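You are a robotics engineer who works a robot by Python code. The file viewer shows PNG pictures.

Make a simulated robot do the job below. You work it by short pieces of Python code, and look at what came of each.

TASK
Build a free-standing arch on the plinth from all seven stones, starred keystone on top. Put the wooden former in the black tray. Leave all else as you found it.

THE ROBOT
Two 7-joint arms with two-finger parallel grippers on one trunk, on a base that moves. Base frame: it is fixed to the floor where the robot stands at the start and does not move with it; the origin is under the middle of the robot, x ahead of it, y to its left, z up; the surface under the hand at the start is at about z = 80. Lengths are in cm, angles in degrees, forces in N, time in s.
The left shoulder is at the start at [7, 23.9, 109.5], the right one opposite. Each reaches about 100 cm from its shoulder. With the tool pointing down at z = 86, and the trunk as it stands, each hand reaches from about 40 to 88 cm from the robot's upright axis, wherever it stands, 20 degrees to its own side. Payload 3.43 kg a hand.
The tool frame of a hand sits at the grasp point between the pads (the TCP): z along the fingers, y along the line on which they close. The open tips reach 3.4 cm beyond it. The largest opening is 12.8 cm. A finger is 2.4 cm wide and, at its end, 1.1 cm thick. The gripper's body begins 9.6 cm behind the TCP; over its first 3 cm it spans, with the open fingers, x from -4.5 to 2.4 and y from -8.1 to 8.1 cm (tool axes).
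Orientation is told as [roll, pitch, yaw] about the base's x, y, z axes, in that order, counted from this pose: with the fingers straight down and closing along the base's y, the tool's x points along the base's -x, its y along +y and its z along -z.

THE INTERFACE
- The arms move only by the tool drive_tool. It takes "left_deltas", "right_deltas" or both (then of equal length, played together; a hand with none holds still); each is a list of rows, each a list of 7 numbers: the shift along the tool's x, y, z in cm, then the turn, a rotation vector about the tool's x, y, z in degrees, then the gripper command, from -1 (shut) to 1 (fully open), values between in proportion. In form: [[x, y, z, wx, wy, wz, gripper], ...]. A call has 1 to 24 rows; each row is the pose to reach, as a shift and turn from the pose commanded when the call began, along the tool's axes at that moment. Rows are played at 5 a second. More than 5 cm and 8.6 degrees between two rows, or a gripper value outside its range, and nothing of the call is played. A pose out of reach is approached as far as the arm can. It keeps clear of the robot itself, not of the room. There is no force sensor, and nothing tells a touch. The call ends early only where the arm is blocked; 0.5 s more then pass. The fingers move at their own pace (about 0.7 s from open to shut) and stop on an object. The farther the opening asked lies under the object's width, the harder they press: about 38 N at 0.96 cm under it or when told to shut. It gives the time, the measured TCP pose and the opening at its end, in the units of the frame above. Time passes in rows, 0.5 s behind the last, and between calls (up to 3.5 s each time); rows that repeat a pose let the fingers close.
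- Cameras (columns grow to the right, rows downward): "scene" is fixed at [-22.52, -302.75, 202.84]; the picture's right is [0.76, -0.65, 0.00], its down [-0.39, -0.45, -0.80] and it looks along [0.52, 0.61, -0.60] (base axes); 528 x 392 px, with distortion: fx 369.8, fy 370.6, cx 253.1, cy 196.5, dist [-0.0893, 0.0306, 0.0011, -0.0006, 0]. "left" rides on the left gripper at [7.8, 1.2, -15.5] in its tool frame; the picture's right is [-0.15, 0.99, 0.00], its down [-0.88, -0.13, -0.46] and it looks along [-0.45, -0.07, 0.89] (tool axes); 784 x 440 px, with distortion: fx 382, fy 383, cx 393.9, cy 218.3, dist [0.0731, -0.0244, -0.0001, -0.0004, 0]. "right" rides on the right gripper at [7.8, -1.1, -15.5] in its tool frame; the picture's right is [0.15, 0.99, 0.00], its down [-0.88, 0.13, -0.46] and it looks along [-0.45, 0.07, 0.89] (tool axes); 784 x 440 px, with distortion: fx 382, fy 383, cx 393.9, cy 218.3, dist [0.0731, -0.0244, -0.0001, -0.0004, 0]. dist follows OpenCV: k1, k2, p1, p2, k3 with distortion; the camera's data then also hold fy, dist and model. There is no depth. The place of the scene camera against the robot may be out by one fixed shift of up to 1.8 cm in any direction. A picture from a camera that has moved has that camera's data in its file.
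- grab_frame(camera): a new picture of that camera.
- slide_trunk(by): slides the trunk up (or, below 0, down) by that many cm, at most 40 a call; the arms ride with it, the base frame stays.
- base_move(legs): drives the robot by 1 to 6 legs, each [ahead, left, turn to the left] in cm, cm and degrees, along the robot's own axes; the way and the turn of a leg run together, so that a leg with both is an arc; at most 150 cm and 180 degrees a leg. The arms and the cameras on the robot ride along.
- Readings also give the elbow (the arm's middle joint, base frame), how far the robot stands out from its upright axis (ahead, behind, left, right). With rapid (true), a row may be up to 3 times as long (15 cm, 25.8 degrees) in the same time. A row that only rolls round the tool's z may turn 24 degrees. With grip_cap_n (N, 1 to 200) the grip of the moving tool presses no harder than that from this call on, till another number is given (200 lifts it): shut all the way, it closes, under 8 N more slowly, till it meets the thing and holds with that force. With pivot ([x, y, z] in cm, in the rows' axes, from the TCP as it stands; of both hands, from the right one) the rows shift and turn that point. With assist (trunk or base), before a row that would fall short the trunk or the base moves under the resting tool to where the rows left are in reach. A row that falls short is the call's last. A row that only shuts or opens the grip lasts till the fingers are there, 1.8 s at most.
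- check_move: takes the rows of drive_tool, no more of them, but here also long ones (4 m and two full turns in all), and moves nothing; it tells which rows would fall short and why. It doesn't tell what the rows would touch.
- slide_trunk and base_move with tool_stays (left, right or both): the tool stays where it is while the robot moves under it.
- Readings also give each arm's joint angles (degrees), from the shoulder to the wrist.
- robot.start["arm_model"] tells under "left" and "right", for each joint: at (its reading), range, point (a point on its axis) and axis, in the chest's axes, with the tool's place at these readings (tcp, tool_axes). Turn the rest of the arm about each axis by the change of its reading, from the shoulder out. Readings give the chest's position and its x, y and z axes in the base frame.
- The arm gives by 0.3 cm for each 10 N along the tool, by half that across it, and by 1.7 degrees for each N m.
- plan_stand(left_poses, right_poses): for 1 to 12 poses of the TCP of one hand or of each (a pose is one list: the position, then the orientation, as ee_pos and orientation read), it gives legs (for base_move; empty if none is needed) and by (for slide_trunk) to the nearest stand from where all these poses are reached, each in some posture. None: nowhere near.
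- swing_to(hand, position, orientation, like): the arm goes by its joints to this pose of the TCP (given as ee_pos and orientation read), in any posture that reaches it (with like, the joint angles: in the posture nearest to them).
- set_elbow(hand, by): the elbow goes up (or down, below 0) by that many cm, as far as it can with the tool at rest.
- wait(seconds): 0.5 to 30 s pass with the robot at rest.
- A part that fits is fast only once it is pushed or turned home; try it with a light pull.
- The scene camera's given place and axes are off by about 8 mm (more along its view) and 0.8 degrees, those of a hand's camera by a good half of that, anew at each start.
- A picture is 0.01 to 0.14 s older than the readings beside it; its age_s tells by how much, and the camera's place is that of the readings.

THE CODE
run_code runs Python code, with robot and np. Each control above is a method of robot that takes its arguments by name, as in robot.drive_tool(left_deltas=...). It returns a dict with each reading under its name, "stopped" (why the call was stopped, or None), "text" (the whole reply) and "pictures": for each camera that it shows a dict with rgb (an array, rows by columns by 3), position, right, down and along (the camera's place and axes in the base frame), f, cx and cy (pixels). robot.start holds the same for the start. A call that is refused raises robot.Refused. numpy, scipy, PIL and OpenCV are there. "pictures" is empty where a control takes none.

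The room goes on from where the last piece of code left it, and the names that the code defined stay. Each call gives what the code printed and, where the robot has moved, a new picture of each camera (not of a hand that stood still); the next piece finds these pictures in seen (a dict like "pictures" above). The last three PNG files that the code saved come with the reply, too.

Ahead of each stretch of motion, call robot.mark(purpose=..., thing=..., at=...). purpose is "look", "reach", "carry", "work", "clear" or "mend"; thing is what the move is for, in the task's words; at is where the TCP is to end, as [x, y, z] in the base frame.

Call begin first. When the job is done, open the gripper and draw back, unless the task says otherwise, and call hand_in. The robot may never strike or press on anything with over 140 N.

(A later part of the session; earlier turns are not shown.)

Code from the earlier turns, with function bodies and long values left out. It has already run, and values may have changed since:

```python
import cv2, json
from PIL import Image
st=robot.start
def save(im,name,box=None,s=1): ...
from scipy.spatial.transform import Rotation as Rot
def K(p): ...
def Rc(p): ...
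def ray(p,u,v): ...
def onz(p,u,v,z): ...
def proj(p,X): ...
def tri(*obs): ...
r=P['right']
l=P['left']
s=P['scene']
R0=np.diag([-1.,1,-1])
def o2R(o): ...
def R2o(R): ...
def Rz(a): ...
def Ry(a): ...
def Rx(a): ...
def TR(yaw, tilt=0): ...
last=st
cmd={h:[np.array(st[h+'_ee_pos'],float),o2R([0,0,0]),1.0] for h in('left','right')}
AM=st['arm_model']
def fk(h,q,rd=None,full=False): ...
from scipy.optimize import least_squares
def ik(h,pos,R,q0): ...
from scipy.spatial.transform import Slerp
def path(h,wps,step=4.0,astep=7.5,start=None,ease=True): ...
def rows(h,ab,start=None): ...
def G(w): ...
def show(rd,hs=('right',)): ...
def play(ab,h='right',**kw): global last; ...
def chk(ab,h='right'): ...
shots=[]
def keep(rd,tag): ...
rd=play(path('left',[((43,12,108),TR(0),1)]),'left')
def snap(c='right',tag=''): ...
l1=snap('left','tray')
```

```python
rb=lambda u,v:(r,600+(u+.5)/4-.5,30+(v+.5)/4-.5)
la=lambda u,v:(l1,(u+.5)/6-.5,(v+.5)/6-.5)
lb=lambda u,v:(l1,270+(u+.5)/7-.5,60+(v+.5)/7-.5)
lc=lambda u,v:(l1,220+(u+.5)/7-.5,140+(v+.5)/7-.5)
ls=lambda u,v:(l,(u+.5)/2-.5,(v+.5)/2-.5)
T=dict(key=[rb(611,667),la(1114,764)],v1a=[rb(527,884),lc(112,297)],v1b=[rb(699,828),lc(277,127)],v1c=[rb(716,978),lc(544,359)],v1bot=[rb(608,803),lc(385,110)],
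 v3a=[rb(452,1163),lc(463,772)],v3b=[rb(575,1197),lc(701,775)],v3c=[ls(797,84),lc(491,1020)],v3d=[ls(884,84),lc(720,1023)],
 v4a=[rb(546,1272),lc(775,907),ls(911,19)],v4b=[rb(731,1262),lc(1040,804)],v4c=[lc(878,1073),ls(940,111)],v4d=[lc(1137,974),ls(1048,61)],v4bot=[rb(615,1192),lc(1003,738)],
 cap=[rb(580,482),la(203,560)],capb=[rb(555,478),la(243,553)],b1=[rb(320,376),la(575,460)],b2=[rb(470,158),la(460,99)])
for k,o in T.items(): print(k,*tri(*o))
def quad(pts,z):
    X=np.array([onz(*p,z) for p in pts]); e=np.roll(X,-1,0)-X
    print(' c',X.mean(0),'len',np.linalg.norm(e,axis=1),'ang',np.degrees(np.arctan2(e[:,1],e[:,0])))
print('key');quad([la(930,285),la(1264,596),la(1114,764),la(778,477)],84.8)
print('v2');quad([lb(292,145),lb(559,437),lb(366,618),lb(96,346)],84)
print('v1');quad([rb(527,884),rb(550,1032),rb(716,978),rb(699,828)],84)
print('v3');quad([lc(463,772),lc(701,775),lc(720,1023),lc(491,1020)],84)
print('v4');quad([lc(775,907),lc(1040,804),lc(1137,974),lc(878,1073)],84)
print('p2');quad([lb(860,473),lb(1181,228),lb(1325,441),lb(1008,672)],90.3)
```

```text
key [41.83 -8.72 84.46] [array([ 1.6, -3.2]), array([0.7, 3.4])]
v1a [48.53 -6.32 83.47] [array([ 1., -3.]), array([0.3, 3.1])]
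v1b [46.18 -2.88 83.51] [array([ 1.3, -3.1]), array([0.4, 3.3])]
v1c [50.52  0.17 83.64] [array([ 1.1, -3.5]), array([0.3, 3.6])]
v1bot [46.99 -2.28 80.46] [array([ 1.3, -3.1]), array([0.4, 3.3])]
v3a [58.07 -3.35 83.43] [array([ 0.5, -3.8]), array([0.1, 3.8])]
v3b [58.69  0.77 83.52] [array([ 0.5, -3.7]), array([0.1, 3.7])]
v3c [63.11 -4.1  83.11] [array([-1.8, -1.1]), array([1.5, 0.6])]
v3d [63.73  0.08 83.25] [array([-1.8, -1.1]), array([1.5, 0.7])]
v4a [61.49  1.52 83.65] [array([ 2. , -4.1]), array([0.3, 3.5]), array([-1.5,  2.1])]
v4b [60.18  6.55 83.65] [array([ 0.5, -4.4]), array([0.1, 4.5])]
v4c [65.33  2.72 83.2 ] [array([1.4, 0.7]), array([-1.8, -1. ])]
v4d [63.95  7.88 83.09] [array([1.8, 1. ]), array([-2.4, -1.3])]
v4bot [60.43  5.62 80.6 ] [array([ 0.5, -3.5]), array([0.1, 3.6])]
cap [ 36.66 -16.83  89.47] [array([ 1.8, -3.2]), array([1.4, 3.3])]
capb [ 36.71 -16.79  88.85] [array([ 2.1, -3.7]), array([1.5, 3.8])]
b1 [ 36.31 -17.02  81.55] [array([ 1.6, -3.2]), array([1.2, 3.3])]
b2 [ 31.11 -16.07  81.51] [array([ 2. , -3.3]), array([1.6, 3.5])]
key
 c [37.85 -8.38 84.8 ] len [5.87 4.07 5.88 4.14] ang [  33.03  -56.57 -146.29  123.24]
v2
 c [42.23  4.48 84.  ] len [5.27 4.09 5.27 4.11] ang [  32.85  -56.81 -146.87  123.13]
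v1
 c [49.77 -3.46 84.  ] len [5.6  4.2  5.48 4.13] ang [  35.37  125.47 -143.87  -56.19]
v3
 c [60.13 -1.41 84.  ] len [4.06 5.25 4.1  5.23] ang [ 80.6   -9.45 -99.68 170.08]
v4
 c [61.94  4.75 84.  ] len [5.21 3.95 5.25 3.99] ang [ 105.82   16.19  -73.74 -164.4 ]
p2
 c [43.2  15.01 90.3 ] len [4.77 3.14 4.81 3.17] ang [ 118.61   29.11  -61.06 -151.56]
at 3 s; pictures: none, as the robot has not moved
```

```python
C0=np.array([41.8,-56.4,82.]); nA=np.array([np.cos(np.radians(-10.2)),np.sin(np.radians(-10.2)),0]); tA=np.array([-nA[1],nA[0],0])
def onplane(p,u,v,P0,n):
    d=ray(p,u,v);o=np.array(p['position']);return o+d*((P0-o)@n)/(d@n)
for nme,(u,v) in dict(knob=(474,428),stem=(455,432),top=(415,362),foot=(488,482)).items():
    X=onplane(s,30+u/7,70+v/7,C0,tA);print(nme,X,(X-C0)@nA)
save(s['rgb'],'a.png',(78,112,112,156),24)
def pose_tip(tip,yaw,tilt):
    R=TR(yaw,tilt); return np.array(tip)-R[:,2]*3.4,R
poses=dict(P1=pose_tip((33.7,-16.5,87),-62,0),P2=pose_tip((43.2,15,87),-151,0),P2b=pose_tip((43.2,15,87),29,0),
 V2=pose_tip((42.2,4.5,81.5),33,36),V1=pose_tip((49.3,-3.2,81.5),-145,-36),V1up=pose_tip((49.3,-3.2,95),-145,-36),V4=pose_tip((62.7,4.7,81.5),-74,0),V3=pose_tip((60.8,-1.5,81.5),-9,0),K=pose_tip((38.4,-8.6,82),-147,0),Kup=pose_tip((38.4,-8.6,100),-147,0),
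 L=pose_tip(C0+7.15*tA+[0,0,6],-100,0),Rr=pose_tip(C0-7.15*tA+[0,0,6],-100,0),L1=pose_tip(C0+6.3*tA+[0,0,9.5],-100,36),R1=pose_tip(C0-6.3*tA+[0,0,9.5],-100,-36),top=pose_tip(C0+[0,0,22],-100,0),knob=pose_tip(C0+6*nA+[0,0,5],-10,0),knob2=pose_tip(C0+16*nA+[0,0,5],-10,0))
rg=np.array(AM['right']['range'])
def ikm(pos,R,q0):
    mid=rg.mean(1);hw=(rg[:,1]-rg[:,0])/2
    def f(q):
        p,Rt=fk('right',q); return np.r_[p-pos,Rot.from_matrix(Rt@R.T).as_rotvec()*30,0.3*((q-mid)/hw)**4,(q[0]-q0[0])*0.001]
    so=least_squares(f,np.clip(q0,rg[:,0]+1,rg[:,1]-1),bounds=(rg[:,0],rg[:,1]),max_nfev=40); return so.x,np.linalg.norm(so.fun[:6])
for off in ([-10,0,8],[-12,-10,10]):
    print('off',off)
    for k,(p_,R_) in poses.items():
        yaw=R2o(R_)[2]; q0=np.array([20,110,10,100,-60,85,-130-yaw])
        q,e=ikm(p_-off,R_,q0); print('  ',k,q.round(0),round(e,2),'margin',np.minimum(q-rg[:,0],rg[:,1]-q).min().round(0))
```

```text
knob [ 45.78 -57.12  87.42] 4.045580656890687
stem [ 43.95 -56.79  87.48] 2.1860508981933116
top [ 42.05 -56.45  95.59] 0.25856755494801537
foot [ 45.76 -57.11  81.38] 4.0221572804852626
off [-10, 0, 8]
   P1 [-64. 147.  51. 133. -89.  58. -26.] 0.01 margin 0.0
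   P2 [-66. 147.  63. 125. -83.  46.  58.] 24.43 margin 0.0
   P2b [ -66.  147.   63.  125.  -83.   46. -122.] 24.42 margin 0.0
   V2 [ -66.  147.   46.  136. -145.   37.  -84.] 13.88 margin 0.0
   V1 [-66. 147.  40. 127.  34. -32. -89.] 8.42 margin 0.0
   V1up [ -66.  147.   60.  128. -122.   47.   75.] 1.75 margin 0.0
   V4 [-66. 147.  53. 107. -79.  41. -40.] 24.28 margin 0.0
   V3 [ -66.  147.   51.  106.  -78.   43. -107.] 19.37 margin 0.0
   K [-66. 147.  50. 127. -90.  49.  54.] 7.69 margin 0.0
   Kup [-66. 147.  77. 121. -73.  77.  52.] 2.44 margin 0.0
   L [-44. 124.  17. 104. -70.  56. -54.] 0.0 margin 22.0
   Rr [ 57.  79. -54.  90. -96.  93. -71.] 0.0 margin 22.0
   L1 [-55. 137.  30. 109. -92.  83. -26.] 0.01 margin 10.0
   R1 [ 55.  79. -51.  65. -61.  95. -95.] 0.01 margin 20.0
   top [-23. 121.  15.  95. -62.  77. -68.] 0.0 margin 26.0
   knob [  93.   70. -100.   85.  -88.   83. -155.] 0.02 margin 17.0
   knob2 [  88.   55.  -93.   58.  -88.   86. -168.] 0.01 margin 4.0
off [-12, -10, 10]
   P1 [-66. 147.  55. 130. -88.  53. -27.] 7.64 margin 0.0
   P2 [-66. 147.  63. 125. -84.  40.  59.] 33.45 margin 0.0
   P2b [ -66.  147.   63.  125.  -84.   40. -121.] 33.44 margin 0.0
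   V2 [ -66.  147.   49.  133. -140.   32.  -89.] 22.61 margin 0.0
   V1 [-66. 147.  45. 126.  40. -28. -94.] 17.15 margin 0.0
   V1up [ -66.  147.   60.  125. -121.   39.   73.] 10.79 margin 0.0
   V4 [-66. 147.  54. 110. -81.  36. -36.] 32.81 margin 0.0
   V3 [ -66.  147.   53.  109.  -81.   38. -102.] 27.7 margin 0.0
   K [-66. 147.  52. 127. -90.  44.  54.] 16.12 margin 0.0
   Kup [-66. 147.  75. 122. -75.  66.  52.] 10.74 margin 0.0
   L [-53. 132.  27. 108. -74.  52. -39.] 0.0 margin 13.0
   Rr [-44. 122.  13. 100. -69.  54. -61.] 0.0 margin 22.0
   L1 [-64. 146.  41. 107. -89.  87. -17.] 0.01 margin 1.0
   R1 [ 45.  78. -44.  83. -63.  84. -81.] 0.01 margin 31.0
   top [-33. 124.  26. 103. -64.  74. -54.] 0.0 margin 23.0
   knob [ -57.  130.   26.   92.  -66.   54. -147.] 0.01 margin 9.0
   knob2 [  84.   51.  -88.   66.  -92.   86. -155.] 0.02 margin 17.0
at 3 s; pictures: a.png
```

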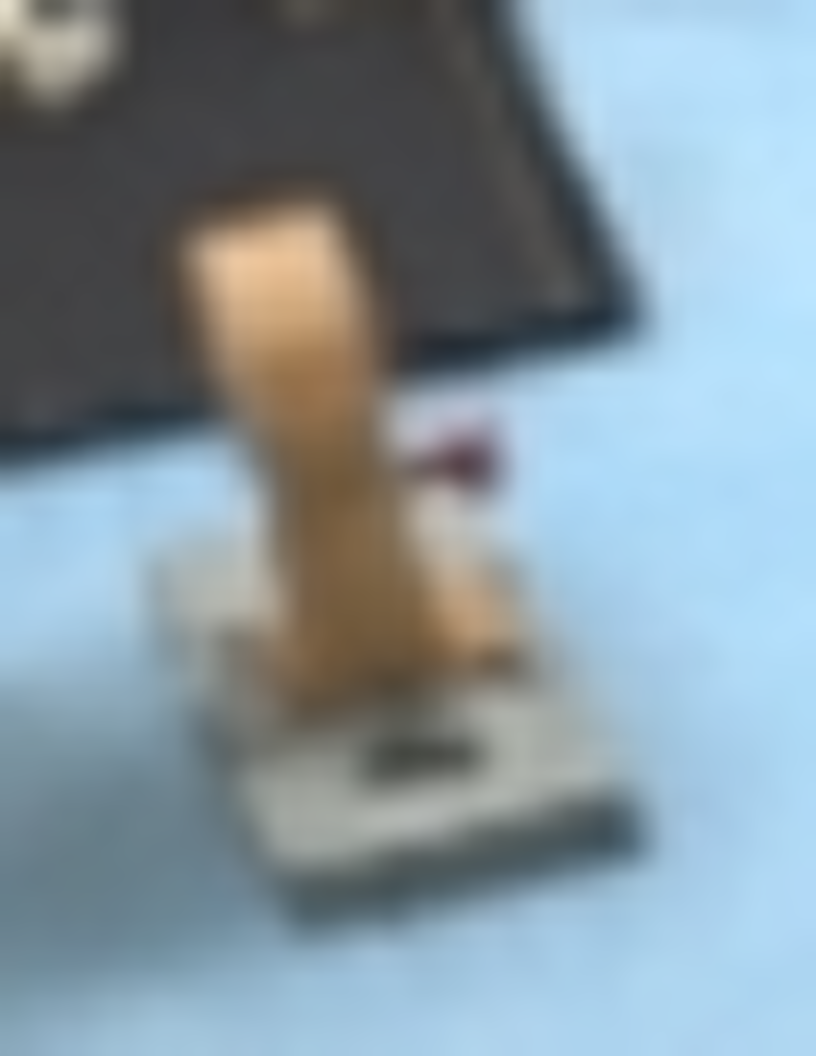

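```python
for off in ([0,0,0],[-6,0,0],[-8,0,8],[-10,8,8]):
    print('off',off)
    for k,(p_,R_) in poses.items():
        yaw=R2o(R_)[2]; q0=np.array([105,35,-83,100,-65,90,-130-yaw])
        q,e=ikm(p_-off,R_,q0); print('  ',k,q.round(0),round(e,2),'margin',np.minimum(q-rg[:,0],rg[:,1]-q).min().round(0),fk('right',q,full=True)[2][3].round(0))
```

```text
off [0, 0, 0]
   P1 [107.  40. -99. 144. -78.  81. -16.] 2.31 margin 0.0 [ 40. -49. 119.]
   P2 [106.  -4. -98. 103. -77.  78.  75.] 0.0 margin 19.0 [ 48. -18. 120.]
   P2b [ 105.   -4.  -98.  103.  -77.   78. -105.] 0.0 margin 19.0 [ 48. -18. 120.]
   V2 [  94.   12. -107.  144. -136.   86.  -75.] 0.84 margin 0.0 [ 49. -30. 111.]
   V1 [  83.   34.  -95.  142. -136.   79.   77.] 0.01 margin 2.0 [ 44. -45. 105.]
   V1up [ 106.   34.  -92.  142. -112.   74.   78.] 0.01 margin 2.0 [ 43. -45. 120.]
   V4 [  97.    7. -102.   81.  -81.   80.  -34.] 0.0 margin 30.0 [ 50. -26. 114.]
   V3 [  98.   16. -102.   92.  -83.   79.  -97.] 0.0 margin 36.0 [ 49. -33. 114.]
   K [ 101.   28. -103.  137.  -89.   78.   76.] 0.01 margin 7.0 [ 46. -41. 116.]
   Kup [124.  30. -95. 130. -60.  81.  63.] 0.0 margin 14.0 [ 39. -42. 131.]
   L [101.  85. -93. 120. -85.  97. -44.] 0.0 margin 18.0 [ 14. -66. 111.]
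   Rr [ 38.  97. -35. 105. -84.  92. -69.] 0.0 margin 23.0 [  7. -67. 114.]
   L1 [ 128.   62. -130.  128.  -94.  109.  -22.] 0.0 margin 6.0 [ 26. -61. 121.]
   R1 [ 41.  98. -43.  81. -48.  91. -95.] 0.0 margin 24.0 [  6. -67. 114.]
   top [ 147.   82. -119.  105.  -75.  115.  -56.] 0.01 margin 0.0 [ 13. -66. 116.]
   knob [ 100.   83.  -94.  103.  -87.   95. -150.] 0.0 margin 20.0 [ 15. -66. 111.]
   knob2 [ 103.   70. -101.   83.  -86.   92. -158.] 0.0 margin 14.0 [ 24. -63. 113.]
off [-6, 0, 0]
   P1 [ 108.   42. -101.  139.  -81.   80.  -23.] 0.01 margin 5.0 [ 40. -50. 119.]
   P2 [104.  -3. -99.  93. -76.  79.  65.] 0.0 margin 20.0 [ 48. -18. 119.]
   P2b [ 104.   -3.  -99.   93.  -77.   80. -115.] 0.0 margin 20.0 [ 48. -18. 119.]
   V2 [  92.   18. -104.  138. -136.   80.  -86.] 0.01 margin 6.0 [ 49. -34. 110.]
   V1 [  82.   35.  -93.  132. -132.   73.   67.] 0.0 margin 12.0 [ 43. -46. 104.]
   V1up [ 103.   36.  -91.  132. -111.   71.   67.] 0.0 margin 12.0 [ 43. -46. 118.]
   V4 [  95.    3. -101.   65.  -81.   82.  -45.] 0.0 margin 26.0 [ 50. -23. 113.]
   V3 [  96.   12. -102.   78.  -82.   81. -107.] 0.0 margin 34.0 [ 49. -30. 113.]
   K [ 100.   29. -103.  128.  -87.   78.   64.] 0.0 margin 16.0 [ 45. -42. 116.]
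   Kup [123.  29. -99. 121. -62.  82.  54.] 0.0 margin 23.0 [ 40. -42. 130.]
   L [ 106.   77. -100.  110.  -85.   94.  -47.] 0.0 margin 21.0 [ 19. -65. 112.]
   Rr [ 99.  86. -91.  96. -88.  98. -69.] 0.0 margin 17.0 [ 13. -66. 110.]
   L1 [ 124.   57. -129.  117.  -94.  106.  -28.] 0.0 margin 9.0 [ 29. -58. 122.]
   R1 [ 93.  87. -86.  72. -56.  98. -90.] 0.0 margin 17.0 [ 12. -66. 110.]
   top [ 136.   75. -113.   96.  -76.  111.  -59.] 0.0 margin 4.0 [ 17. -65. 118.]
   knob [ 103.   75. -100.   93.  -86.   93. -152.] 0.0 margin 20.0 [ 21. -64. 112.]
   knob2 [ 101.   62. -101.   69.  -85.   91. -163.] 0.0 margin 9.0 [ 30. -60. 113.]
off [-8, 0, 8]
   P1 [  95.   41. -103.  136.  -94.   80.  -23.] 0.0 margin 8.0 [ 41. -50. 112.]
   P2 [  94.   -3. -100.   90.  -86.   79.   64.] 0.0 margin 20.0 [ 49. -18. 112.]
   P2b [  94.   -3. -100.   90.  -86.   80. -116.] 0.0 margin 20.0 [ 49. -18. 112.]
   V2 [  79.   21. -105.  131. -147.   79.  -94.] 0.01 margin 13.0 [ 47. -36. 100.]
   V1 [  70.   35.  -90.  126. -141.   70.   61.] 0.0 margin 18.0 [ 41. -46.  97.]
   V1up [  91.   36.  -92.  130. -123.   71.   66.] 0.0 margin 14.0 [ 44. -46. 110.]
   V4 [ 86.   1. -99.  57. -88.  80. -50.] 0.0 margin 24.0 [ 50. -21. 106.]
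   V3 [  87.   11. -100.   71.  -89.   79. -111.] 0.0 margin 34.0 [ 50. -29. 107.]
   K [  90.   29. -104.  123.  -98.   78.   62.] 0.0 margin 21.0 [ 46. -42. 108.]
   Kup [ 113.   29. -101.  122.  -73.   80.   57.] 0.0 margin 22.0 [ 43. -42. 124.]
   L [ 91.  75. -96. 107. -91.  86. -48.] 0.0 margin 29.0 [ 21. -64. 109.]
   Rr [ 86.  84. -89.  94. -91.  87. -70.] 0.0 margin 28.0 [ 15. -66. 109.]
   L1 [ 110.   56. -125.  113. -102.  102.  -26.] 0.0 margin 13.0 [ 32. -58. 117.]
   R1 [ 81.  84. -87.  69. -53.  89. -98.] 0.0 margin 26.0 [ 14. -66. 108.]
   top [ 121.   77. -107.   98.  -81.  103.  -59.] 0.0 margin 12.0 [ 18. -65. 115.]
   knob [  90.   73.  -95.   89.  -90.   85. -154.] 0.0 margin 18.0 [ 23. -64. 109.]
   knob2 [  90.   59.  -96.   64.  -87.   85. -165.] 0.01 margin 7.0 [ 32. -59. 109.]
off [-10, 8, 8]
   P1 [  94.   54. -102.  134.  -94.   82.  -38.] 0.0 margin 10.0 [ 35. -57. 111.]
   P2 [  96.    7. -102.   98.  -86.   78.   61.] 0.0 margin 30.0 [ 50. -26. 113.]
   P2b [  95.    7. -102.   98.  -86.   78. -119.] 0.0 margin 30.0 [ 50. -26. 113.]
   V2 [  72.   35.  -96.  134. -146.   76. -108.] 0.01 margin 10.0 [ 42. -46.  98.]
   V1 [  64.   46.  -82.  125. -137.   65.   48.] 0.0 margin 19.0 [ 36. -52.  96.]
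   V1up [  87.   47.  -87.  129. -119.   68.   52.] 0.0 margin 15.0 [ 38. -53. 108.]
   V4 [  87.    9. -100.   61.  -88.   80.  -54.] 0.0 margin 32.0 [ 50. -27. 106.]
   V3 [  87.   18. -100.   72.  -89.   79. -117.] 0.0 margin 36.0 [ 49. -34. 107.]
   K [  88.   40. -103.  123.  -99.   79.   51.] 0.0 margin 21.0 [ 42. -49. 108.]
   Kup [ 113.   40. -103.  123.  -74.   83.   47.] 0.0 margin 21.0 [ 39. -49. 122.]
   L [ 91.  76. -95.  95. -90.  86. -62.] 0.0 margin 29.0 [ 20. -65. 109.]
   Rr [ 88.  80. -92.  76. -89.  87. -84.] 0.0 margin 28.0 [ 17. -66. 109.]
   L1 [ 107.   63. -120.  105. -109.  102.  -40.] 0.0 margin 13.0 [ 29. -61. 114.]
   R1 [  89.   72. -100.   36.  -49.  100. -115.] 0.01 margin 15.0 [ 23. -64. 109.]
   top [ 120.   76. -108.   83.  -84.  103.  -74.] 0.0 margin 12.0 [ 19. -65. 115.]
   knob [  89.   71.  -95.   73.  -89.   85. -168.] 0.01 margin 4.0 [ 24. -63. 109.]
   knob2 [  88.   58.  -94.   53.  -90.   83. -172.] 2.97 margin 0.0 [ 32. -58. 109.]
at 3 s; pictures: none, as the robot has not moved
```

```python
sc=seen['scene']; im=sc['rgb'].copy()
im=cv2.resize(im[0:300,0:200],None,fx=4,fy=4,interpolation=cv2.INTER_CUBIC)
for cx,col in((0,(0,255,0)),(-8,(255,0,0))):
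    pts=proj(sc,[[cx+30*np.cos(a),30*np.sin(a),0] for a in np.linspace(0,6.28,40)])
    for q_ in pts: cv2.circle(im,tuple((q_*4).astype(int).tolist()),2,col,-1)
Image.fromarray(im).save('a.png')
o=lambda p_,R_:[*map(float,p_),*map(float,R2o(R_))]
ks=['P1','P2','V2','V1','V4','V3','K','L1','R1','top','knob','knob2']
print(robot.plan_stand(right_poses=[o(*poses[k]) for k in ks])['text'])
chk(path('left',[((45,45,108),TR(20),1)]),'left')
```

```text
legs: [[-7.5, -7.5, 0.0], [0.0, 0.0, 15.0]]
by: 0.0
every row is in reach
at 3 s; pictures: scene, a.png
```

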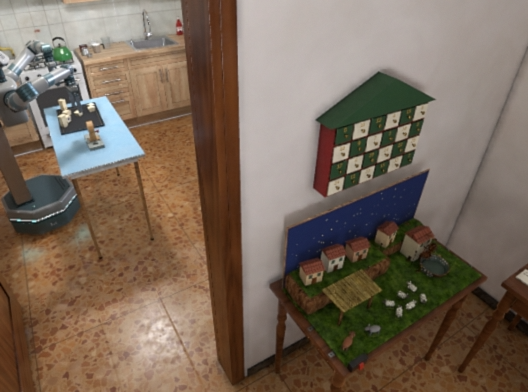

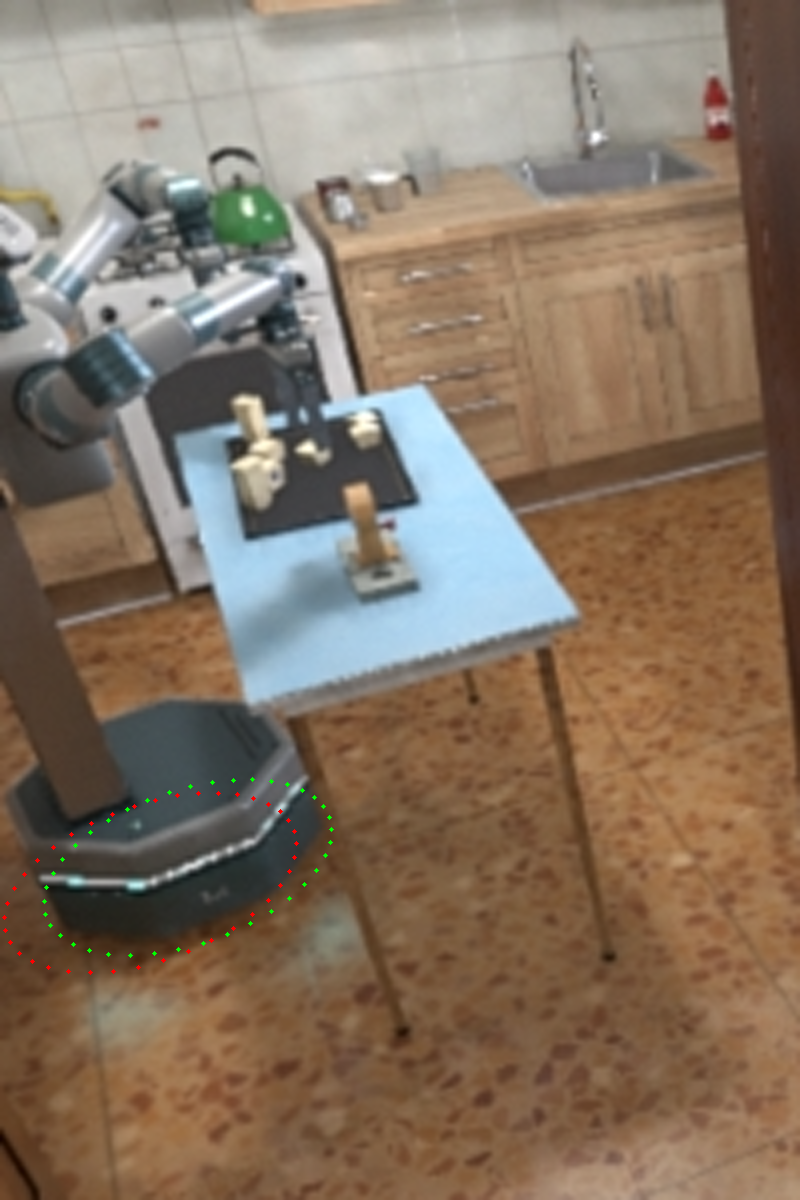

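```python
print('stove',onz(sc,45,148,0))
robot.mark(purpose='clear',thing='left hand out of the way of the stones',at=[45,43,108])
play(path('left',[((45,43,108),TR(0),1)]),'left')
robot.mark(purpose='reach',thing='stand for the stones and the plinth',at=[31,-46,114])
last=robot.base_move(legs=[[-8,0,0]]); print(last['text'])
last=robot.slide_trunk(by=8); print(last['text'])
r2=snap('right','stand'); l2=snap('left','stand')
save(r2['rgb'],'r.png',None,2)
```

```text
stove [ 34.27 129.6    0.  ]
left pos [ 44.79  42.97 107.9 ] ori [0.2, 0.1, 0.1] open 12.8 | err [-0.21 -0.03 -0.1 ] [0.2 0.1 0.1] q [112.7, 71.3, -80.6, 114.5, -69.1, 114.5, -131.6] elb [22.38, 63.43, 116.72]
t 5.9 stopped None chest [0.23, -0.08, 109.62] [-0.11, 0.36, 0.1]
time: 7.7
left_ee_pos: [36.88, 43.0, 107.81]
left_orientation: [0.2, 0.2, 0.1]
left_opening: 12.8
left_joint angles: [112.7, 71.3, -80.6, 114.6, -69.1, 114.5, -131.6]
left_elbow: [14.31, 63.39, 116.57]
right_ee_pos: [31.15, -45.76, 105.73]
right_orientation: [0.1, 0.2, 0.1]
right_opening: 12.81
right_joint angles: [0.9, 113.4, 15.7, 122.2, -61.5, 90.7, -144.6]
right_elbow: [1.97, -62.62, 127.57]
trunk travel left (down, up): [-57.7, 36.3]
robot x, y, heading: [-8.21, 0.39, -0.2]
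stands out: [50.7, 29.9, 71.1, 71.6]
chest position: [-7.71, 0.1, 109.6]
chest axes: [[1.0, 0.0, -0.0029], [0.0, 1.0, 0.0], [0.0029, 0.0, 1.0]]
time: 9.3
left_ee_pos: [36.76, 42.91, 115.82]
left_orientation: [0.2, 0.1, 0.1]
left_opening: 12.8
left_joint angles: [113.1, 71.4, -81.0, 114.6, -69.0, 114.4, -131.6]
left_elbow: [14.08, 63.58, 124.69]
right_ee_pos: [31.31, -45.7, 113.76]
right_orientation: [0.1, 0.2, 0.1]
right_opening: 12.81
right_joint angles: [1.0, 113.4, 15.7, 122.1, -61.4, 90.8, -144.7]
right_elbow: [1.9, -63.0, 135.32]
trunk travel left (down, up): [-65.7, 28.3]
robot x, y, heading: [-8.21, 0.39, -0.2]
stands out: [50.6, 29.9, 71.1, 71.6]
chest position: [-7.73, -0.04, 117.48]
chest axes: [[1.0, 0.0, -0.0025], [0.0, 1.0, 0.0], [0.0025, 0.0, 1.0]]
shot 3 stand
shot 4 stand
at 9 s; pictures: scene, right, left, r.png
```

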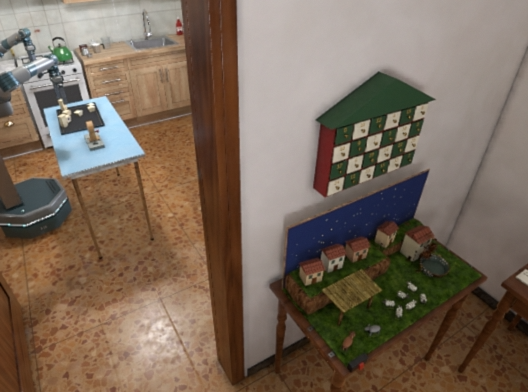

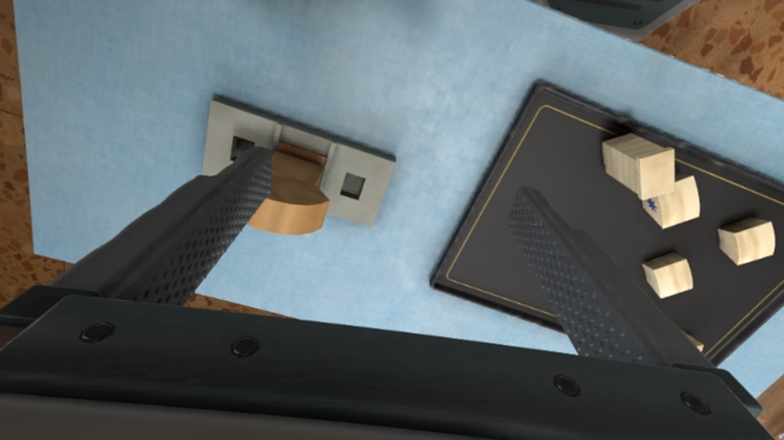

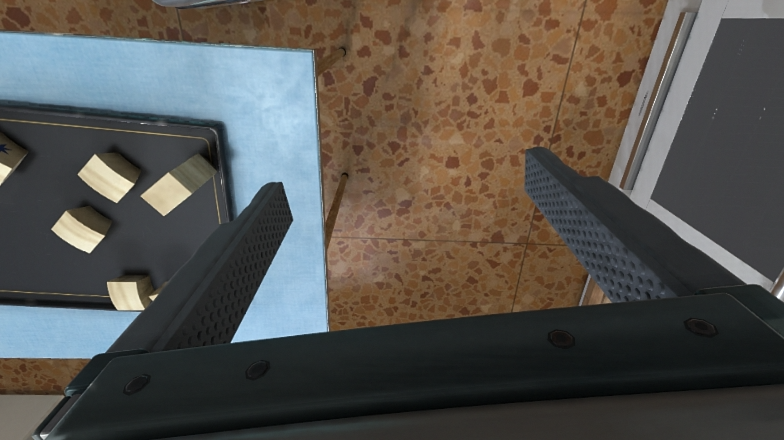

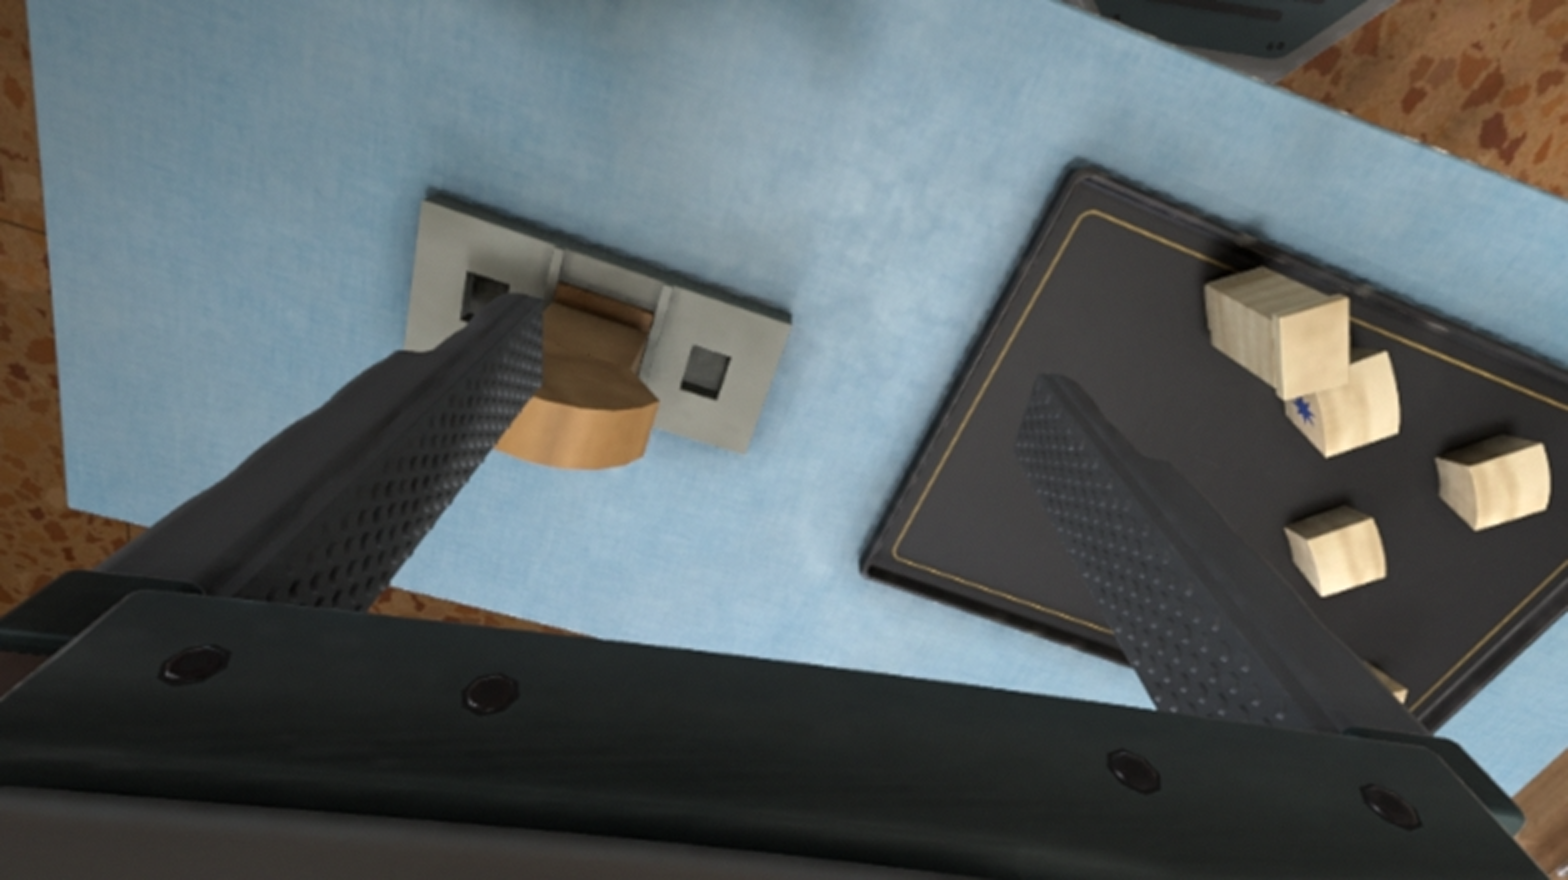

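```python
cmd['right']=[np.array([31.2,-45.75,113.77]),TR(0),1.0]
cmd['left']=[np.array([36.85,42.95,115.85]),TR(0),1.0]
tgt=np.array([33.7,-16.5,102.]);Rt=TR(-62)
chk(path('right',[(tgt,Rt,G(8))]))
q1,e=ikm(tgt,Rt,np.array([105,35,-83,100,-65,90,-60]));print(q1,e)
q0=np.array(last['right_joint angles'])
for t in np.linspace(0,1,9):
    p_,R_,pts=fk('right',q0+(q1-q0)*t,full=True);print(p_,R2o(R_),pts[3])
```

```text
every row is in reach
[ 112.04   41.83 -101.05  134.73  -75.5    81.35  -27.77] 0.004083912824142283
[ 30.78 -45.57 113.95] [-0.06  0.01  0.07] [  1.69 -62.68 135.53]
[ 29.62 -46.26 109.89] [  8.26   0.77 -16.67] [ -0.74 -65.2  128.89]
[ 30.07 -43.84 105.84] [ 15.3    5.83 -28.53] [  0.04 -66.46 122.12]
[ 31.59 -38.96 102.88] [ 19.08  12.59 -35.85] [  3.78 -66.42 116.59]
[ 33.21 -32.64 101.43] [ 19.02  18.37 -40.36] [  9.68 -65.13 113.4 ]
[ 34.15 -26.12 101.18] [ 15.36  21.03 -44.19] [ 16.57 -62.66 113.24]
[ 34.18 -20.64 101.44] [  9.31  19.1  -48.78] [ 23.14 -59.18 116.25]
[ 33.78 -17.22 101.68] [  3.25  11.93 -54.58] [ 28.16 -54.86 122.06]
[ 33.7 -16.5 102. ] [ -0.   0. -62.] [ 30.67 -49.9  129.85]
at 9 s; pictures: scene
```

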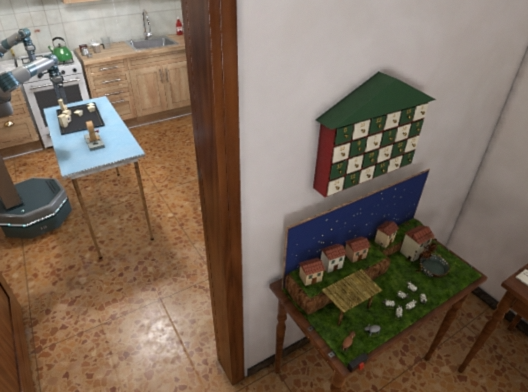

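```python
robot.mark(purpose='reach',thing='first pier stone',at=[33.7,-16.5,91])
last=robot.swing_to(hand='right',position=tgt.tolist(),orientation=[0,0,-62],like=[float(x) for x in q1])
cmd['right']=[tgt.copy(),Rt,1.0]; show(last)
r3=snap('right','aboveP1'); save(r3['rgb'],'r.png',None,2)
```

```text
right pos [ 33.62 -16.43 101.98] ori [-0.1, 0.0, -61.7] open 12.81 | err [-0.08  0.07 -0.02] [-0.05  0.09  0.3 ] q [109.2, 42.1, -97.1, 135.5, -75.9, 84.0, -26.5] elb [31.3, -50.19, 128.46]
t 15.7 stopped None chest [-7.6, 0.1, 117.59] [-8.21, 0.39, -0.2]
shot 5 aboveP1
at 16 s; pictures: scene, right, r.png
```

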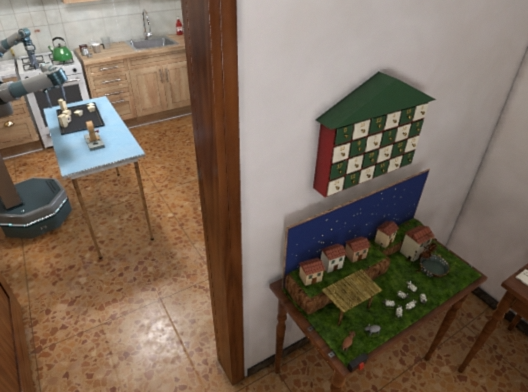

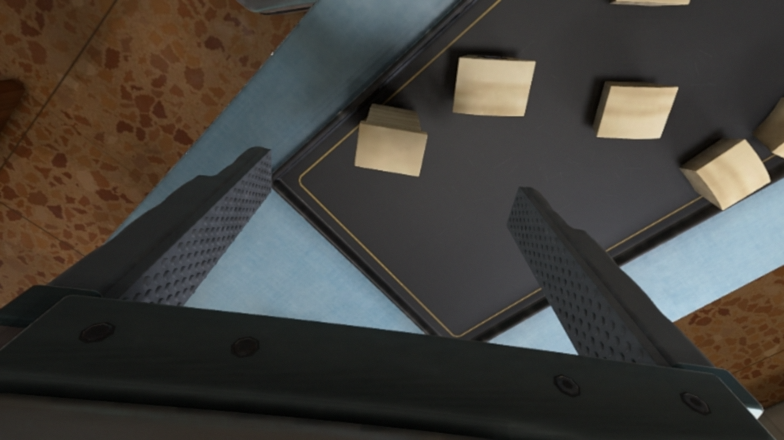

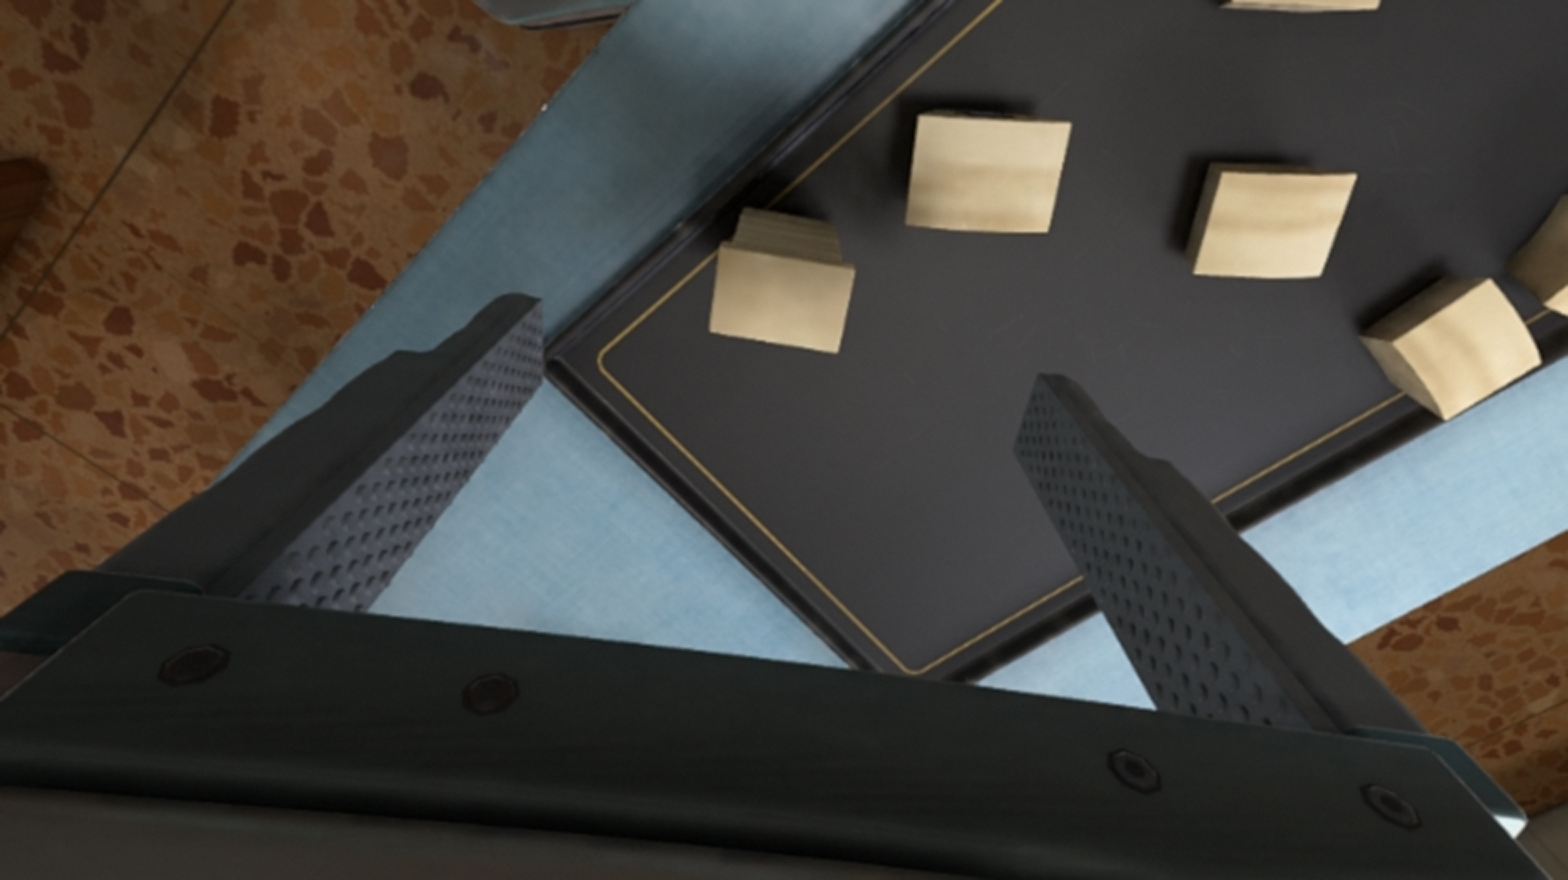

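```python
src=r'''
from scipy.spatial import ConvexHull
from scipy.ndimage import map_coordinates, gaussian_filter
V={};PR={}
def par(n,v,s): V[n]=float(v);PR[n]=(float(v),float(s))
def rv(a): return cv2.Rodrigues(np.radians(np.array(a,float)))[0]
def rx(a): c,s=np.cos(np.radians(a)),np.sin(np.radians(a));return np.array([[1,0,0],[0,c,-s],[0,s,c]])
def ry(a): c,s=np.cos(np.radians(a)),np.sin(np.radians(a));return np.array([[c,0,s],[0,1,0],[-s,0,c]])
def rz(a): c,s=np.cos(np.radians(a)),np.sin(np.radians(a));return np.array([[c,-s,0],[s,c,0],[0,0,1]])
def box(x0,x1,y0,y1,z0,z1): return np.array([[x,y,z] for z in(z0,z1) for x,y in((x0,y0),(x1,y0),(x1,y1),(x0,y1))])
BOT=[(0,1),(1,2),(2,3),(3,0)];TOP=[(4,5),(5,6),(6,7),(7,4)];VER=[(0,4),(1,5),(2,6),(3,7)]
RM=7.15
def sector(Ri,Ro,D,ha,n=4):
    th=np.radians(np.linspace(-ha,ha,n+1));v=[]
    for x in(-D/2,D/2):
        for R_ in(Ri,Ro): v+=[[x,R_*np.sin(t),R_*np.cos(t)-RM] for t in th]
    m=n+1;E=[(k*m+i,k*m+i+1) for k in range(4) for i in range(n)]
    for i in(0,n): E+=[(i,m+i),(2*m+i,3*m+i),(i,2*m+i),(m+i,3*m+i)]
    return np.array(v),E
def parts(ty):
    v=V
    if ty=='vous': return [(*sector(v['Ri'],v['Ro'],v['D'],v['ha']),1)]
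    if ty=='key': return [(*sector(v['Ri'],v['Rk'],v['D'],v['hk']),1)]
    if ty=='pier':
        W,D,Dc,H,hc=v['W']/2,v['Dp']/2,v['Dc']/2,v['H'],v['hc']
        return [(box(-D,D,-W,W,-H,-hc),BOT+VER,1),(box(-Dc,Dc,-W,W,-hc,0),TOP+VER+[(1,2),(3,0)],1),(box(-v['tx']/2,v['tx']/2,-v['ty']/2,v['ty']/2,-H-v['th'],-H),BOT+VER,1)]
    if ty=='plinth':
        a,b,sx,sy,S=v['pa']/2,v['pb']/2,v['sx']/2,v['sy']/2,v['S']
        return [(box(-a+v['po'],a+v['po'],-b,b,-v['ph'],0),TOP+VER,1),(box(-sx,sx,S-sy,S+sy,0,0),TOP,0),(box(-sx,sx,-S-sy,-S+sy,0,0),TOP,0)]
    if ty=='former':
        n=16;th=np.linspace(0,np.pi,n+1);D=v['Df']/2
        a=np.array([[x,v['Rf']*np.cos(t),v['zf']+v['Rf']*np.sin(t)] for x in(-D,D) for t in th]);m=n+1
        E=[(k*m+i,k*m+i+1) for k in range(2) for i in range(n)]+[(0,m),(n,m+n),(0,n),(m,m+n)]
        return [(a,E,1),(box(-D,D,-v['pw']/2,v['pw']/2,v['fh'],v['zf']),VER,1),(box(v['f0'],v['f1'],-v['fw']/2,v['fw']/2,0,v['fh']),TOP,1),(box(D,4.6,-1,1,4.4,6.4),[],1)]
SH=dict(vous=['Ri','Ro','D','ha'],key=['Ri','Rk','D','hk'],pier=['W','Dp','Dc','H','hc','tx','ty','th'],plinth=['pa','pb','po','ph','sx','sy','S'],former=['Df','Rf','zf','pw','fh','f0','f1','fw'])
INST={}
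AX=['x','y','z','a','b','c']
def inst(n,ty,fr,val,sig):
    INST[n]=dict(ty=ty,fr=fr)
    for k,a,s in zip(AX,val,sig): par(n+'.'+k,a,s)
def ipars(n):
    I=INST[n];o=[n+'.'+k for k in AX]+SH[I['ty']]
    if I['fr']=='tray': o+=['zt']
    if I['fr']=='plinth': o+=['PL.'+k for k in AX]
    return o
def locpose(n):
    x=[V[n+'.'+k] for k in AX]; return np.array(x[:3]),rz(x[5])@ry(x[4])@rx(x[3])
def toolpose(i):
    s=shots[i];d=[V['s%d.%s'%(i,k)] for k in AX]
    return s['tp']+d[:3],rv(d[3:])@s['tR']
def ipose(n,i=None):
    I=INST[n];t,R=locpose(n)
    if I['fr']=='tray':
        t=t+[0,0,V['zt']+(V['H']+V['th'] if I['ty']=='pier' else 0 if I['ty']=='former' else RM-V['Ri']*np.cos(np.radians(V['ha' if I['ty']=='vous' else 'hk'])))]
    elif I['fr']=='plinth':
        t0,R0_=locpose('PL');t,R=t0+R0_@t,R0_@R
    elif I['fr']=='tool':
        t0,R0_=toolpose(i);Rb=R0_@rz(90)@np.diag([1.,-1,-1]);t,R=t0+Rb@t,Rb@R
    return t,R
def camtool(c):
    d=[V[c+'.'+k] for k in AX];t,R=HE[c];return t+d[:3],rv(d[3:])@R
def campose(i):
    t0,R0_=toolpose(i);t,R=camtool(shots[i]['cam']);return t0+R0_@t,R0_@R
def cp(i):
    t,R=campose(i);p=dict(shots[i]['p']);p.update(position=t,right=R[:,0],down=R[:,1],along=R[:,2]);return p
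def pj(p,t,R,X):
    c=(X-t)@R;z=np.maximum(c[:,2],1e-3);x=c[:,0]/z;y=c[:,1]/z;r2=np.minimum(x*x+y*y,2.2);k=p['dist'];f=1+k[0]*r2+k[1]*r2*r2
    return np.c_[p['f']*(x*f+2*k[2]*x*y+k[3]*(r2+2*x*x))+p['cx'],p['fy']*(y*f+k[2]*(r2+2*y*y)+2*k[3]*x*y)+p['cy']]
def reg(i,names,sp=0.08,sr=0.12):
    s=shots[i];t,R=HE[s['cam']];s['tR']=Rc(s['p']).T@R.T;s['tR']=Rot.from_matrix(s['tR']).as_matrix();s['tp']=np.array(s['p']['position'])-s['tR']@t;s['inst']=list(names)
    for k in AX: par('s%d.%s'%(i,k),0,sp if k in 'xyz' else sr)
    s['img']=gaussian_filter(s['p']['rgb'].astype(np.float32),(0.6,0.6,0))
def wverts(n,i):
    t,R=ipose(n,i);return np.vstack([p[0] for p in parts(INST[n]['ty'])])@R.T+t
def fingers(op):
    o=[]
    for sg in(-1,1):
        o.append(np.array([[x*w,sg*(op/2+y),z] for z,w,th in((3.6,1.35,1.3),(-1,1.6,2.2),(-9.6,2.3,3.0)) for x in(-1,1) for y in(-0.05,th)]))
    o.append(box(-5,2.75,-9,9,-13,-9.3));return o
def hidden(o,X,hulls):
    d=X-o;h=np.zeros(len(X),bool)
    for eq in hulls:
        a=d@eq[:,:3].T;b=-(eq[:,:3]@o+eq[:,3]+0.04)
        with np.errstate(all='ignore'): t=b/a
        lo=np.where(a<0,t,-np.inf).max(1);hi=np.where(a>0,t,np.inf).min(1)
        h|=(np.maximum(lo,0)<np.minimum(hi,1))
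    return h
def samples(i,gap=3.0):
    s=shots[i];t,R=campose(i);tp,tR=toolpose(i);hulls=[ConvexHull(f@tR.T+tp).equations for f in fingers(s['open'])];L=[]
    for n in s['inst']:
        W=wverts(n,i);k=0;E=[]
        for v,e,solid in parts(INST[n]['ty']):
            if solid: hulls.append(np.unique(ConvexHull(W[k:k+len(v)]).equations.round(6),axis=0))
            E+=[(a+k,b+k) for a,b in e];k+=len(v)
        L.append((n,W,E))
    out={}
    for n,W,E in L:
        U=pj(s['p'],t,R,W);A=[]
        for a,b in E:
            ln=np.linalg.norm(U[a]-U[b])
            if ln<3 or ln>900: continue
            m=max(1,int((ln-2)/gap));A+=[(a,b,(1+(j+.5)/m*(ln-2))/ln) for j in range(m)]
        if not A: continue
        A=np.array(A);a=A[:,0].astype(int);b=A[:,1].astype(int);w=A[:,2:3];X=W[a]*(1-w)+W[b]*w;u=pj(s['p'],t,R,X)
        c=(X-t)@R
        ok=(c[:,2]>1)&(np.hypot(c[:,0],c[:,1])<1.2*c[:,2])&(u[:,0]>4)&(u[:,0]<779)&(u[:,1]>4)&(u[:,1]<435)&~hidden(t,X,hulls)
        if ok.sum()==0: continue
        tg=pj(s['p'],t,R,X+(W[b]-W[a])*0.01)-u;tg/=np.linalg.norm(tg,axis=1)[:,None]
        out[n]=dict(a=a[ok],b=b[ok],w=w[ok],u=u[ok],n=np.c_[-tg[ok,1],tg[ok,0]])
    return out
def measure(i,rng,thr=2.5):
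    s=shots[i];S=samples(i);ds=np.arange(-rng-1,rng+1.01,0.25)
    for n,o in S.items():
        tg=np.c_[o['n'][:,1],-o['n'][:,0]];pr=0
        for e in(-1.2,0,1.2):
            Q=o['u'][:,None]+ds[None,:,None]*o['n'][:,None]+e*tg[:,None]
            pr=pr+np.stack([map_coordinates(s['img'][...,c],[Q[...,1],Q[...,0]],order=1,mode='nearest') for c in range(3)],-1)/3
        g=np.linalg.norm(pr[:,4:]-pr[:,:-4],axis=2)/np.sqrt(3);dd=ds[2:-2]
        pk=(g[:,1:-1]>=g[:,:-2])&(g[:,1:-1]>=g[:,2:]);sc=np.where(pk,g[:,1:-1]*np.exp(-0.5*(dd[1:-1]/(0.8*rng))**2),0)
        j=sc.argmax(1)+1;r_=np.arange(len(j));g0,g1,g2=g[r_,j-1],g[r_,j],g[r_,j+1]
        d=dd[j]+0.25*np.clip(0.5*(g0-g2)/np.minimum(g0-2*g1+g2,-1e-6),-1,1)
        o['m']=o['u']+o['n']*d[:,None];o['wt']=np.where((sc.max(1)>0)&(g1>thr),np.clip(g1/10,0.3,1),0)
    s['S']=S
PTS=[]
def resid(i,n):
    s=shots[i];o=s['S'][n];W=wverts(n,i);t,R=campose(i)
    u=pj(s['p'],t,R,W[o['a']]*(1-o['w'])+W[o['b']]*o['w']);return ((u-o['m'])*o['n']).sum(1)
def solve(ids,free=None,rngs=(3,2,1.5),its=2,verb=True):
    for rng in rngs:
        for i in ids: measure(i,rng)
        blocks=[]
        for i in ids:
            base=['s%d.%s'%(i,k) for k in AX]+[shots[i]['cam']+'.'+k for k in AX]
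            for n in shots[i]['S']: blocks.append(((lambda i=i,n=n:resid(i,n)),base+ipars(n),shots[i]['S'][n]['wt'],max(0.5,rng*0.3),0.7))
        blocks+=[b for b in PTS]
        names=sorted({p for b in blocks for p in b[1] if PR[p][1]>0 and (free is None or free(p))});ix={p:k for k,p in enumerate(names)}
        for it in range(its):
            H=np.diag([1/PR[p][1]**2 for p in names]);gr=np.array([(V[p]-PR[p][0])/PR[p][1]**2 for p in names]);al=[]
            for f,ps,wt,c,sg in blocks:
                ps=[p for p in dict.fromkeys(ps) if p in ix]
                if not ps: continue
                r0=f();J=np.zeros((len(r0),len(ps)))
                for k,p in enumerate(ps):
                    V[p]+=1e-3;J[:,k]=(f()-r0)/1e-3;V[p]-=1e-3
                w=wt/(1+(r0/c)**2)/sg**2;k=[ix[p] for p in ps]
                H[np.ix_(k,k)]+=J.T@(J*w[:,None]);gr[k]+=J.T@(w*r0);al.append(r0[np.broadcast_to(wt,r0.shape)>0])
            dx=-np.linalg.solve(H,gr)
            for p,d in zip(names,dx): V[p]+=d
    global SD
    SD=dict(zip(names,np.sqrt(np.diag(np.linalg.inv(H)))))
    if verb: print('median res',np.median(np.abs(np.concatenate(al))).round(3),len(names),'params')
def pv(*ns):
    for n in ns:
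        if n in V: print('%s=%.2f(%.2f)'%(n,V[n],SD.get(n,0)),end=' ')
        else: print('\n'+n,np.array([V[n+'.'+k] for k in AX]),'sd',np.array([SD.get(n+'.'+k,0) for k in AX]),end=' ')
    print()
def draw(i,name,box_=None,sc=2):
    im=shots[i]['p']['rgb'];b=box_ or (0,0,784,440);im=cv2.resize(im[b[1]:b[3],b[0]:b[2]],None,fx=sc,fy=sc,interpolation=cv2.INTER_CUBIC)
    for n,o in samples(i).items():
        for u in o['u']: cv2.circle(im,tuple((((u-b[:2]+.5)*sc-.5)*8).round().astype(int).tolist()),10,(255,0,0),-1,cv2.LINE_AA,3)
    Image.fromarray(im).save(name)
'''
exec(src)
HE={}
for c in('left','right'):
    ss=[s_ for s_ in shots if s_['cam']==c]
    ts=[s_['R'].T@(s_['p']['position']-s_['pos']) for s_ in ss];Rs=Rot.from_matrix([s_['R'].T@Rc(s_['p']).T for s_ in ss])
    HE[c]=(np.mean(ts,0),Rs.mean().as_matrix());print(c,np.array(ts),HE[c][1].T)
    for k in AX: par(c+'.'+k,0,0.35 if k in 'xyz' else 0.4)
for n,v_,s_ in [('Ri',5.55,.2),('Ro',8.75,.2),('Rk',9.6,.3),('D',4.1,.2),('ha',18,.05),('hk',18,.3),('W',3.2,.2),('Dp',4.1,.2),('Dc',4.8,.2),('H',8,.3),('hc',.6,.1),('tx',3.1,.2),('ty',2.3,.2),('th',1.1,.2),('pa',10,.3),('pb',22.8,.3),('po',0,.2),('ph',1.8,.3),('sx',3.35,.2),('sy',2.55,.2),('S',7.15,.2),('Df',4,.3),('Rf',5.4,.3),('zf',8,.3),('pw',5.5,.5),('fh',.5,.3),('f0',-2.5,.5),('f1',4,.8),('fw',5.6,.4),('zt',80.4,.5)]: par(n,v_,s_)
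# finger tip corners in the tool frame
t_,R_=HE['right'];pt=dict(r3);pt.update(position=t_,right=R_[:,0],down=R_[:,1],along=R_[:,2])
for u,v,y in((541,298,-6.4),(544,375,-6.4),(1037,374,6.4),(1014,450,6.4)): print(onplane(pt,u/2-.25,v/2-.25,np.array([0,y,0]),np.array([0,1.,0])),onz(pt,u/2-.25,v/2-.25,3.4))
h=lambda p,u,v:(p,u/2-.25,v/2-.25)
for nme,o_ in dict(p1=[h(r,334,46),h(r2,424,200)],p2=[h(r,817,222),h(r2,792,323)],p3=[h(r,757,394),h(r2,746,452)],f=[h(r,644,299),h(r2,658,402)],cap=[rb(580,482),h(r2,1285,400),h(r3,836,353)],cap2=[rb(590,240),h(r2,1279,316),h(r3,709,331)],k=[rb(611,667),h(r2,1327,457),h(r3,1048,232)],v1=[rb(527,884),h(r2,1308,540),h(r3,1193,274)]).items(): print(nme,*tri(*o_))
print([(i,s_['cam'],s_['tag']) for i,s_ in enumerate(shots)])
```

```text
left [[  7.94   1.29 -15.61]
 [  7.85   1.14 -15.53]
 [  7.71   1.28 -15.41]] [[-0.15  0.99  0.  ]
 [-0.88 -0.13 -0.46]
 [-0.45 -0.07  0.89]]
right [[  7.83  -1.15 -15.4 ]
 [  7.92  -1.26 -15.54]
 [  7.73  -1.12 -15.65]] [[ 0.15  0.99  0.  ]
 [-0.88  0.13 -0.46]
 [-0.45  0.07  0.89]]
[ 1.38 -6.4   2.95] [ 1.23 -6.53  3.4 ]
[-0.78 -6.4   3.19] [-0.87 -6.46  3.4 ]
[1.12 6.4  3.22] [1.05 6.47 3.4 ]
[-1.11  6.4   3.13] [-1.24  6.51  3.4 ]
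p1 [ 34.83 -66.69  82.31] [array([-1.2,  0.4]), array([ 0.8, -0.3])]
p2 [ 38.77 -44.39  83.04] [array([-0.3, -0.1]), array([0.2, 0.1])]
p3 [ 47.84 -46.15  83.96] [array([-0.3, -0. ]), array([0.2, 0.1])]
f [ 40.43 -51.06  93.57] [array([-1.5,  0.1]), array([ 1. , -0.1])]
cap [ 36.77 -17.44  90.16] [array([ 0.7, -0.4]), array([-0. , -1.4]), array([1.9, 1.6])]
cap2 [ 32.39 -19.67  89.96] [array([ 1.1, -0.7]), array([-0.1, -1.1]), array([1.8, 1.3])]
k [41.93 -9.36 85.13] [array([ 0.5, -0.4]), array([-0.1, -1.1]), array([1.8, 1.4])]
v1 [48.59 -6.94 84.21] [array([0.6, 0.3]), array([-0.4, -1.3]), array([1.6, 1.1])]
[(0, 'left', 'start'), (1, 'right', 'start'), (2, 'left', 'tray'), (3, 'right', 'stand'), (4, 'left', 'stand'), (5, 'right', 'aboveP1')]
at 16 s; pictures: none, as the robot has not moved
```

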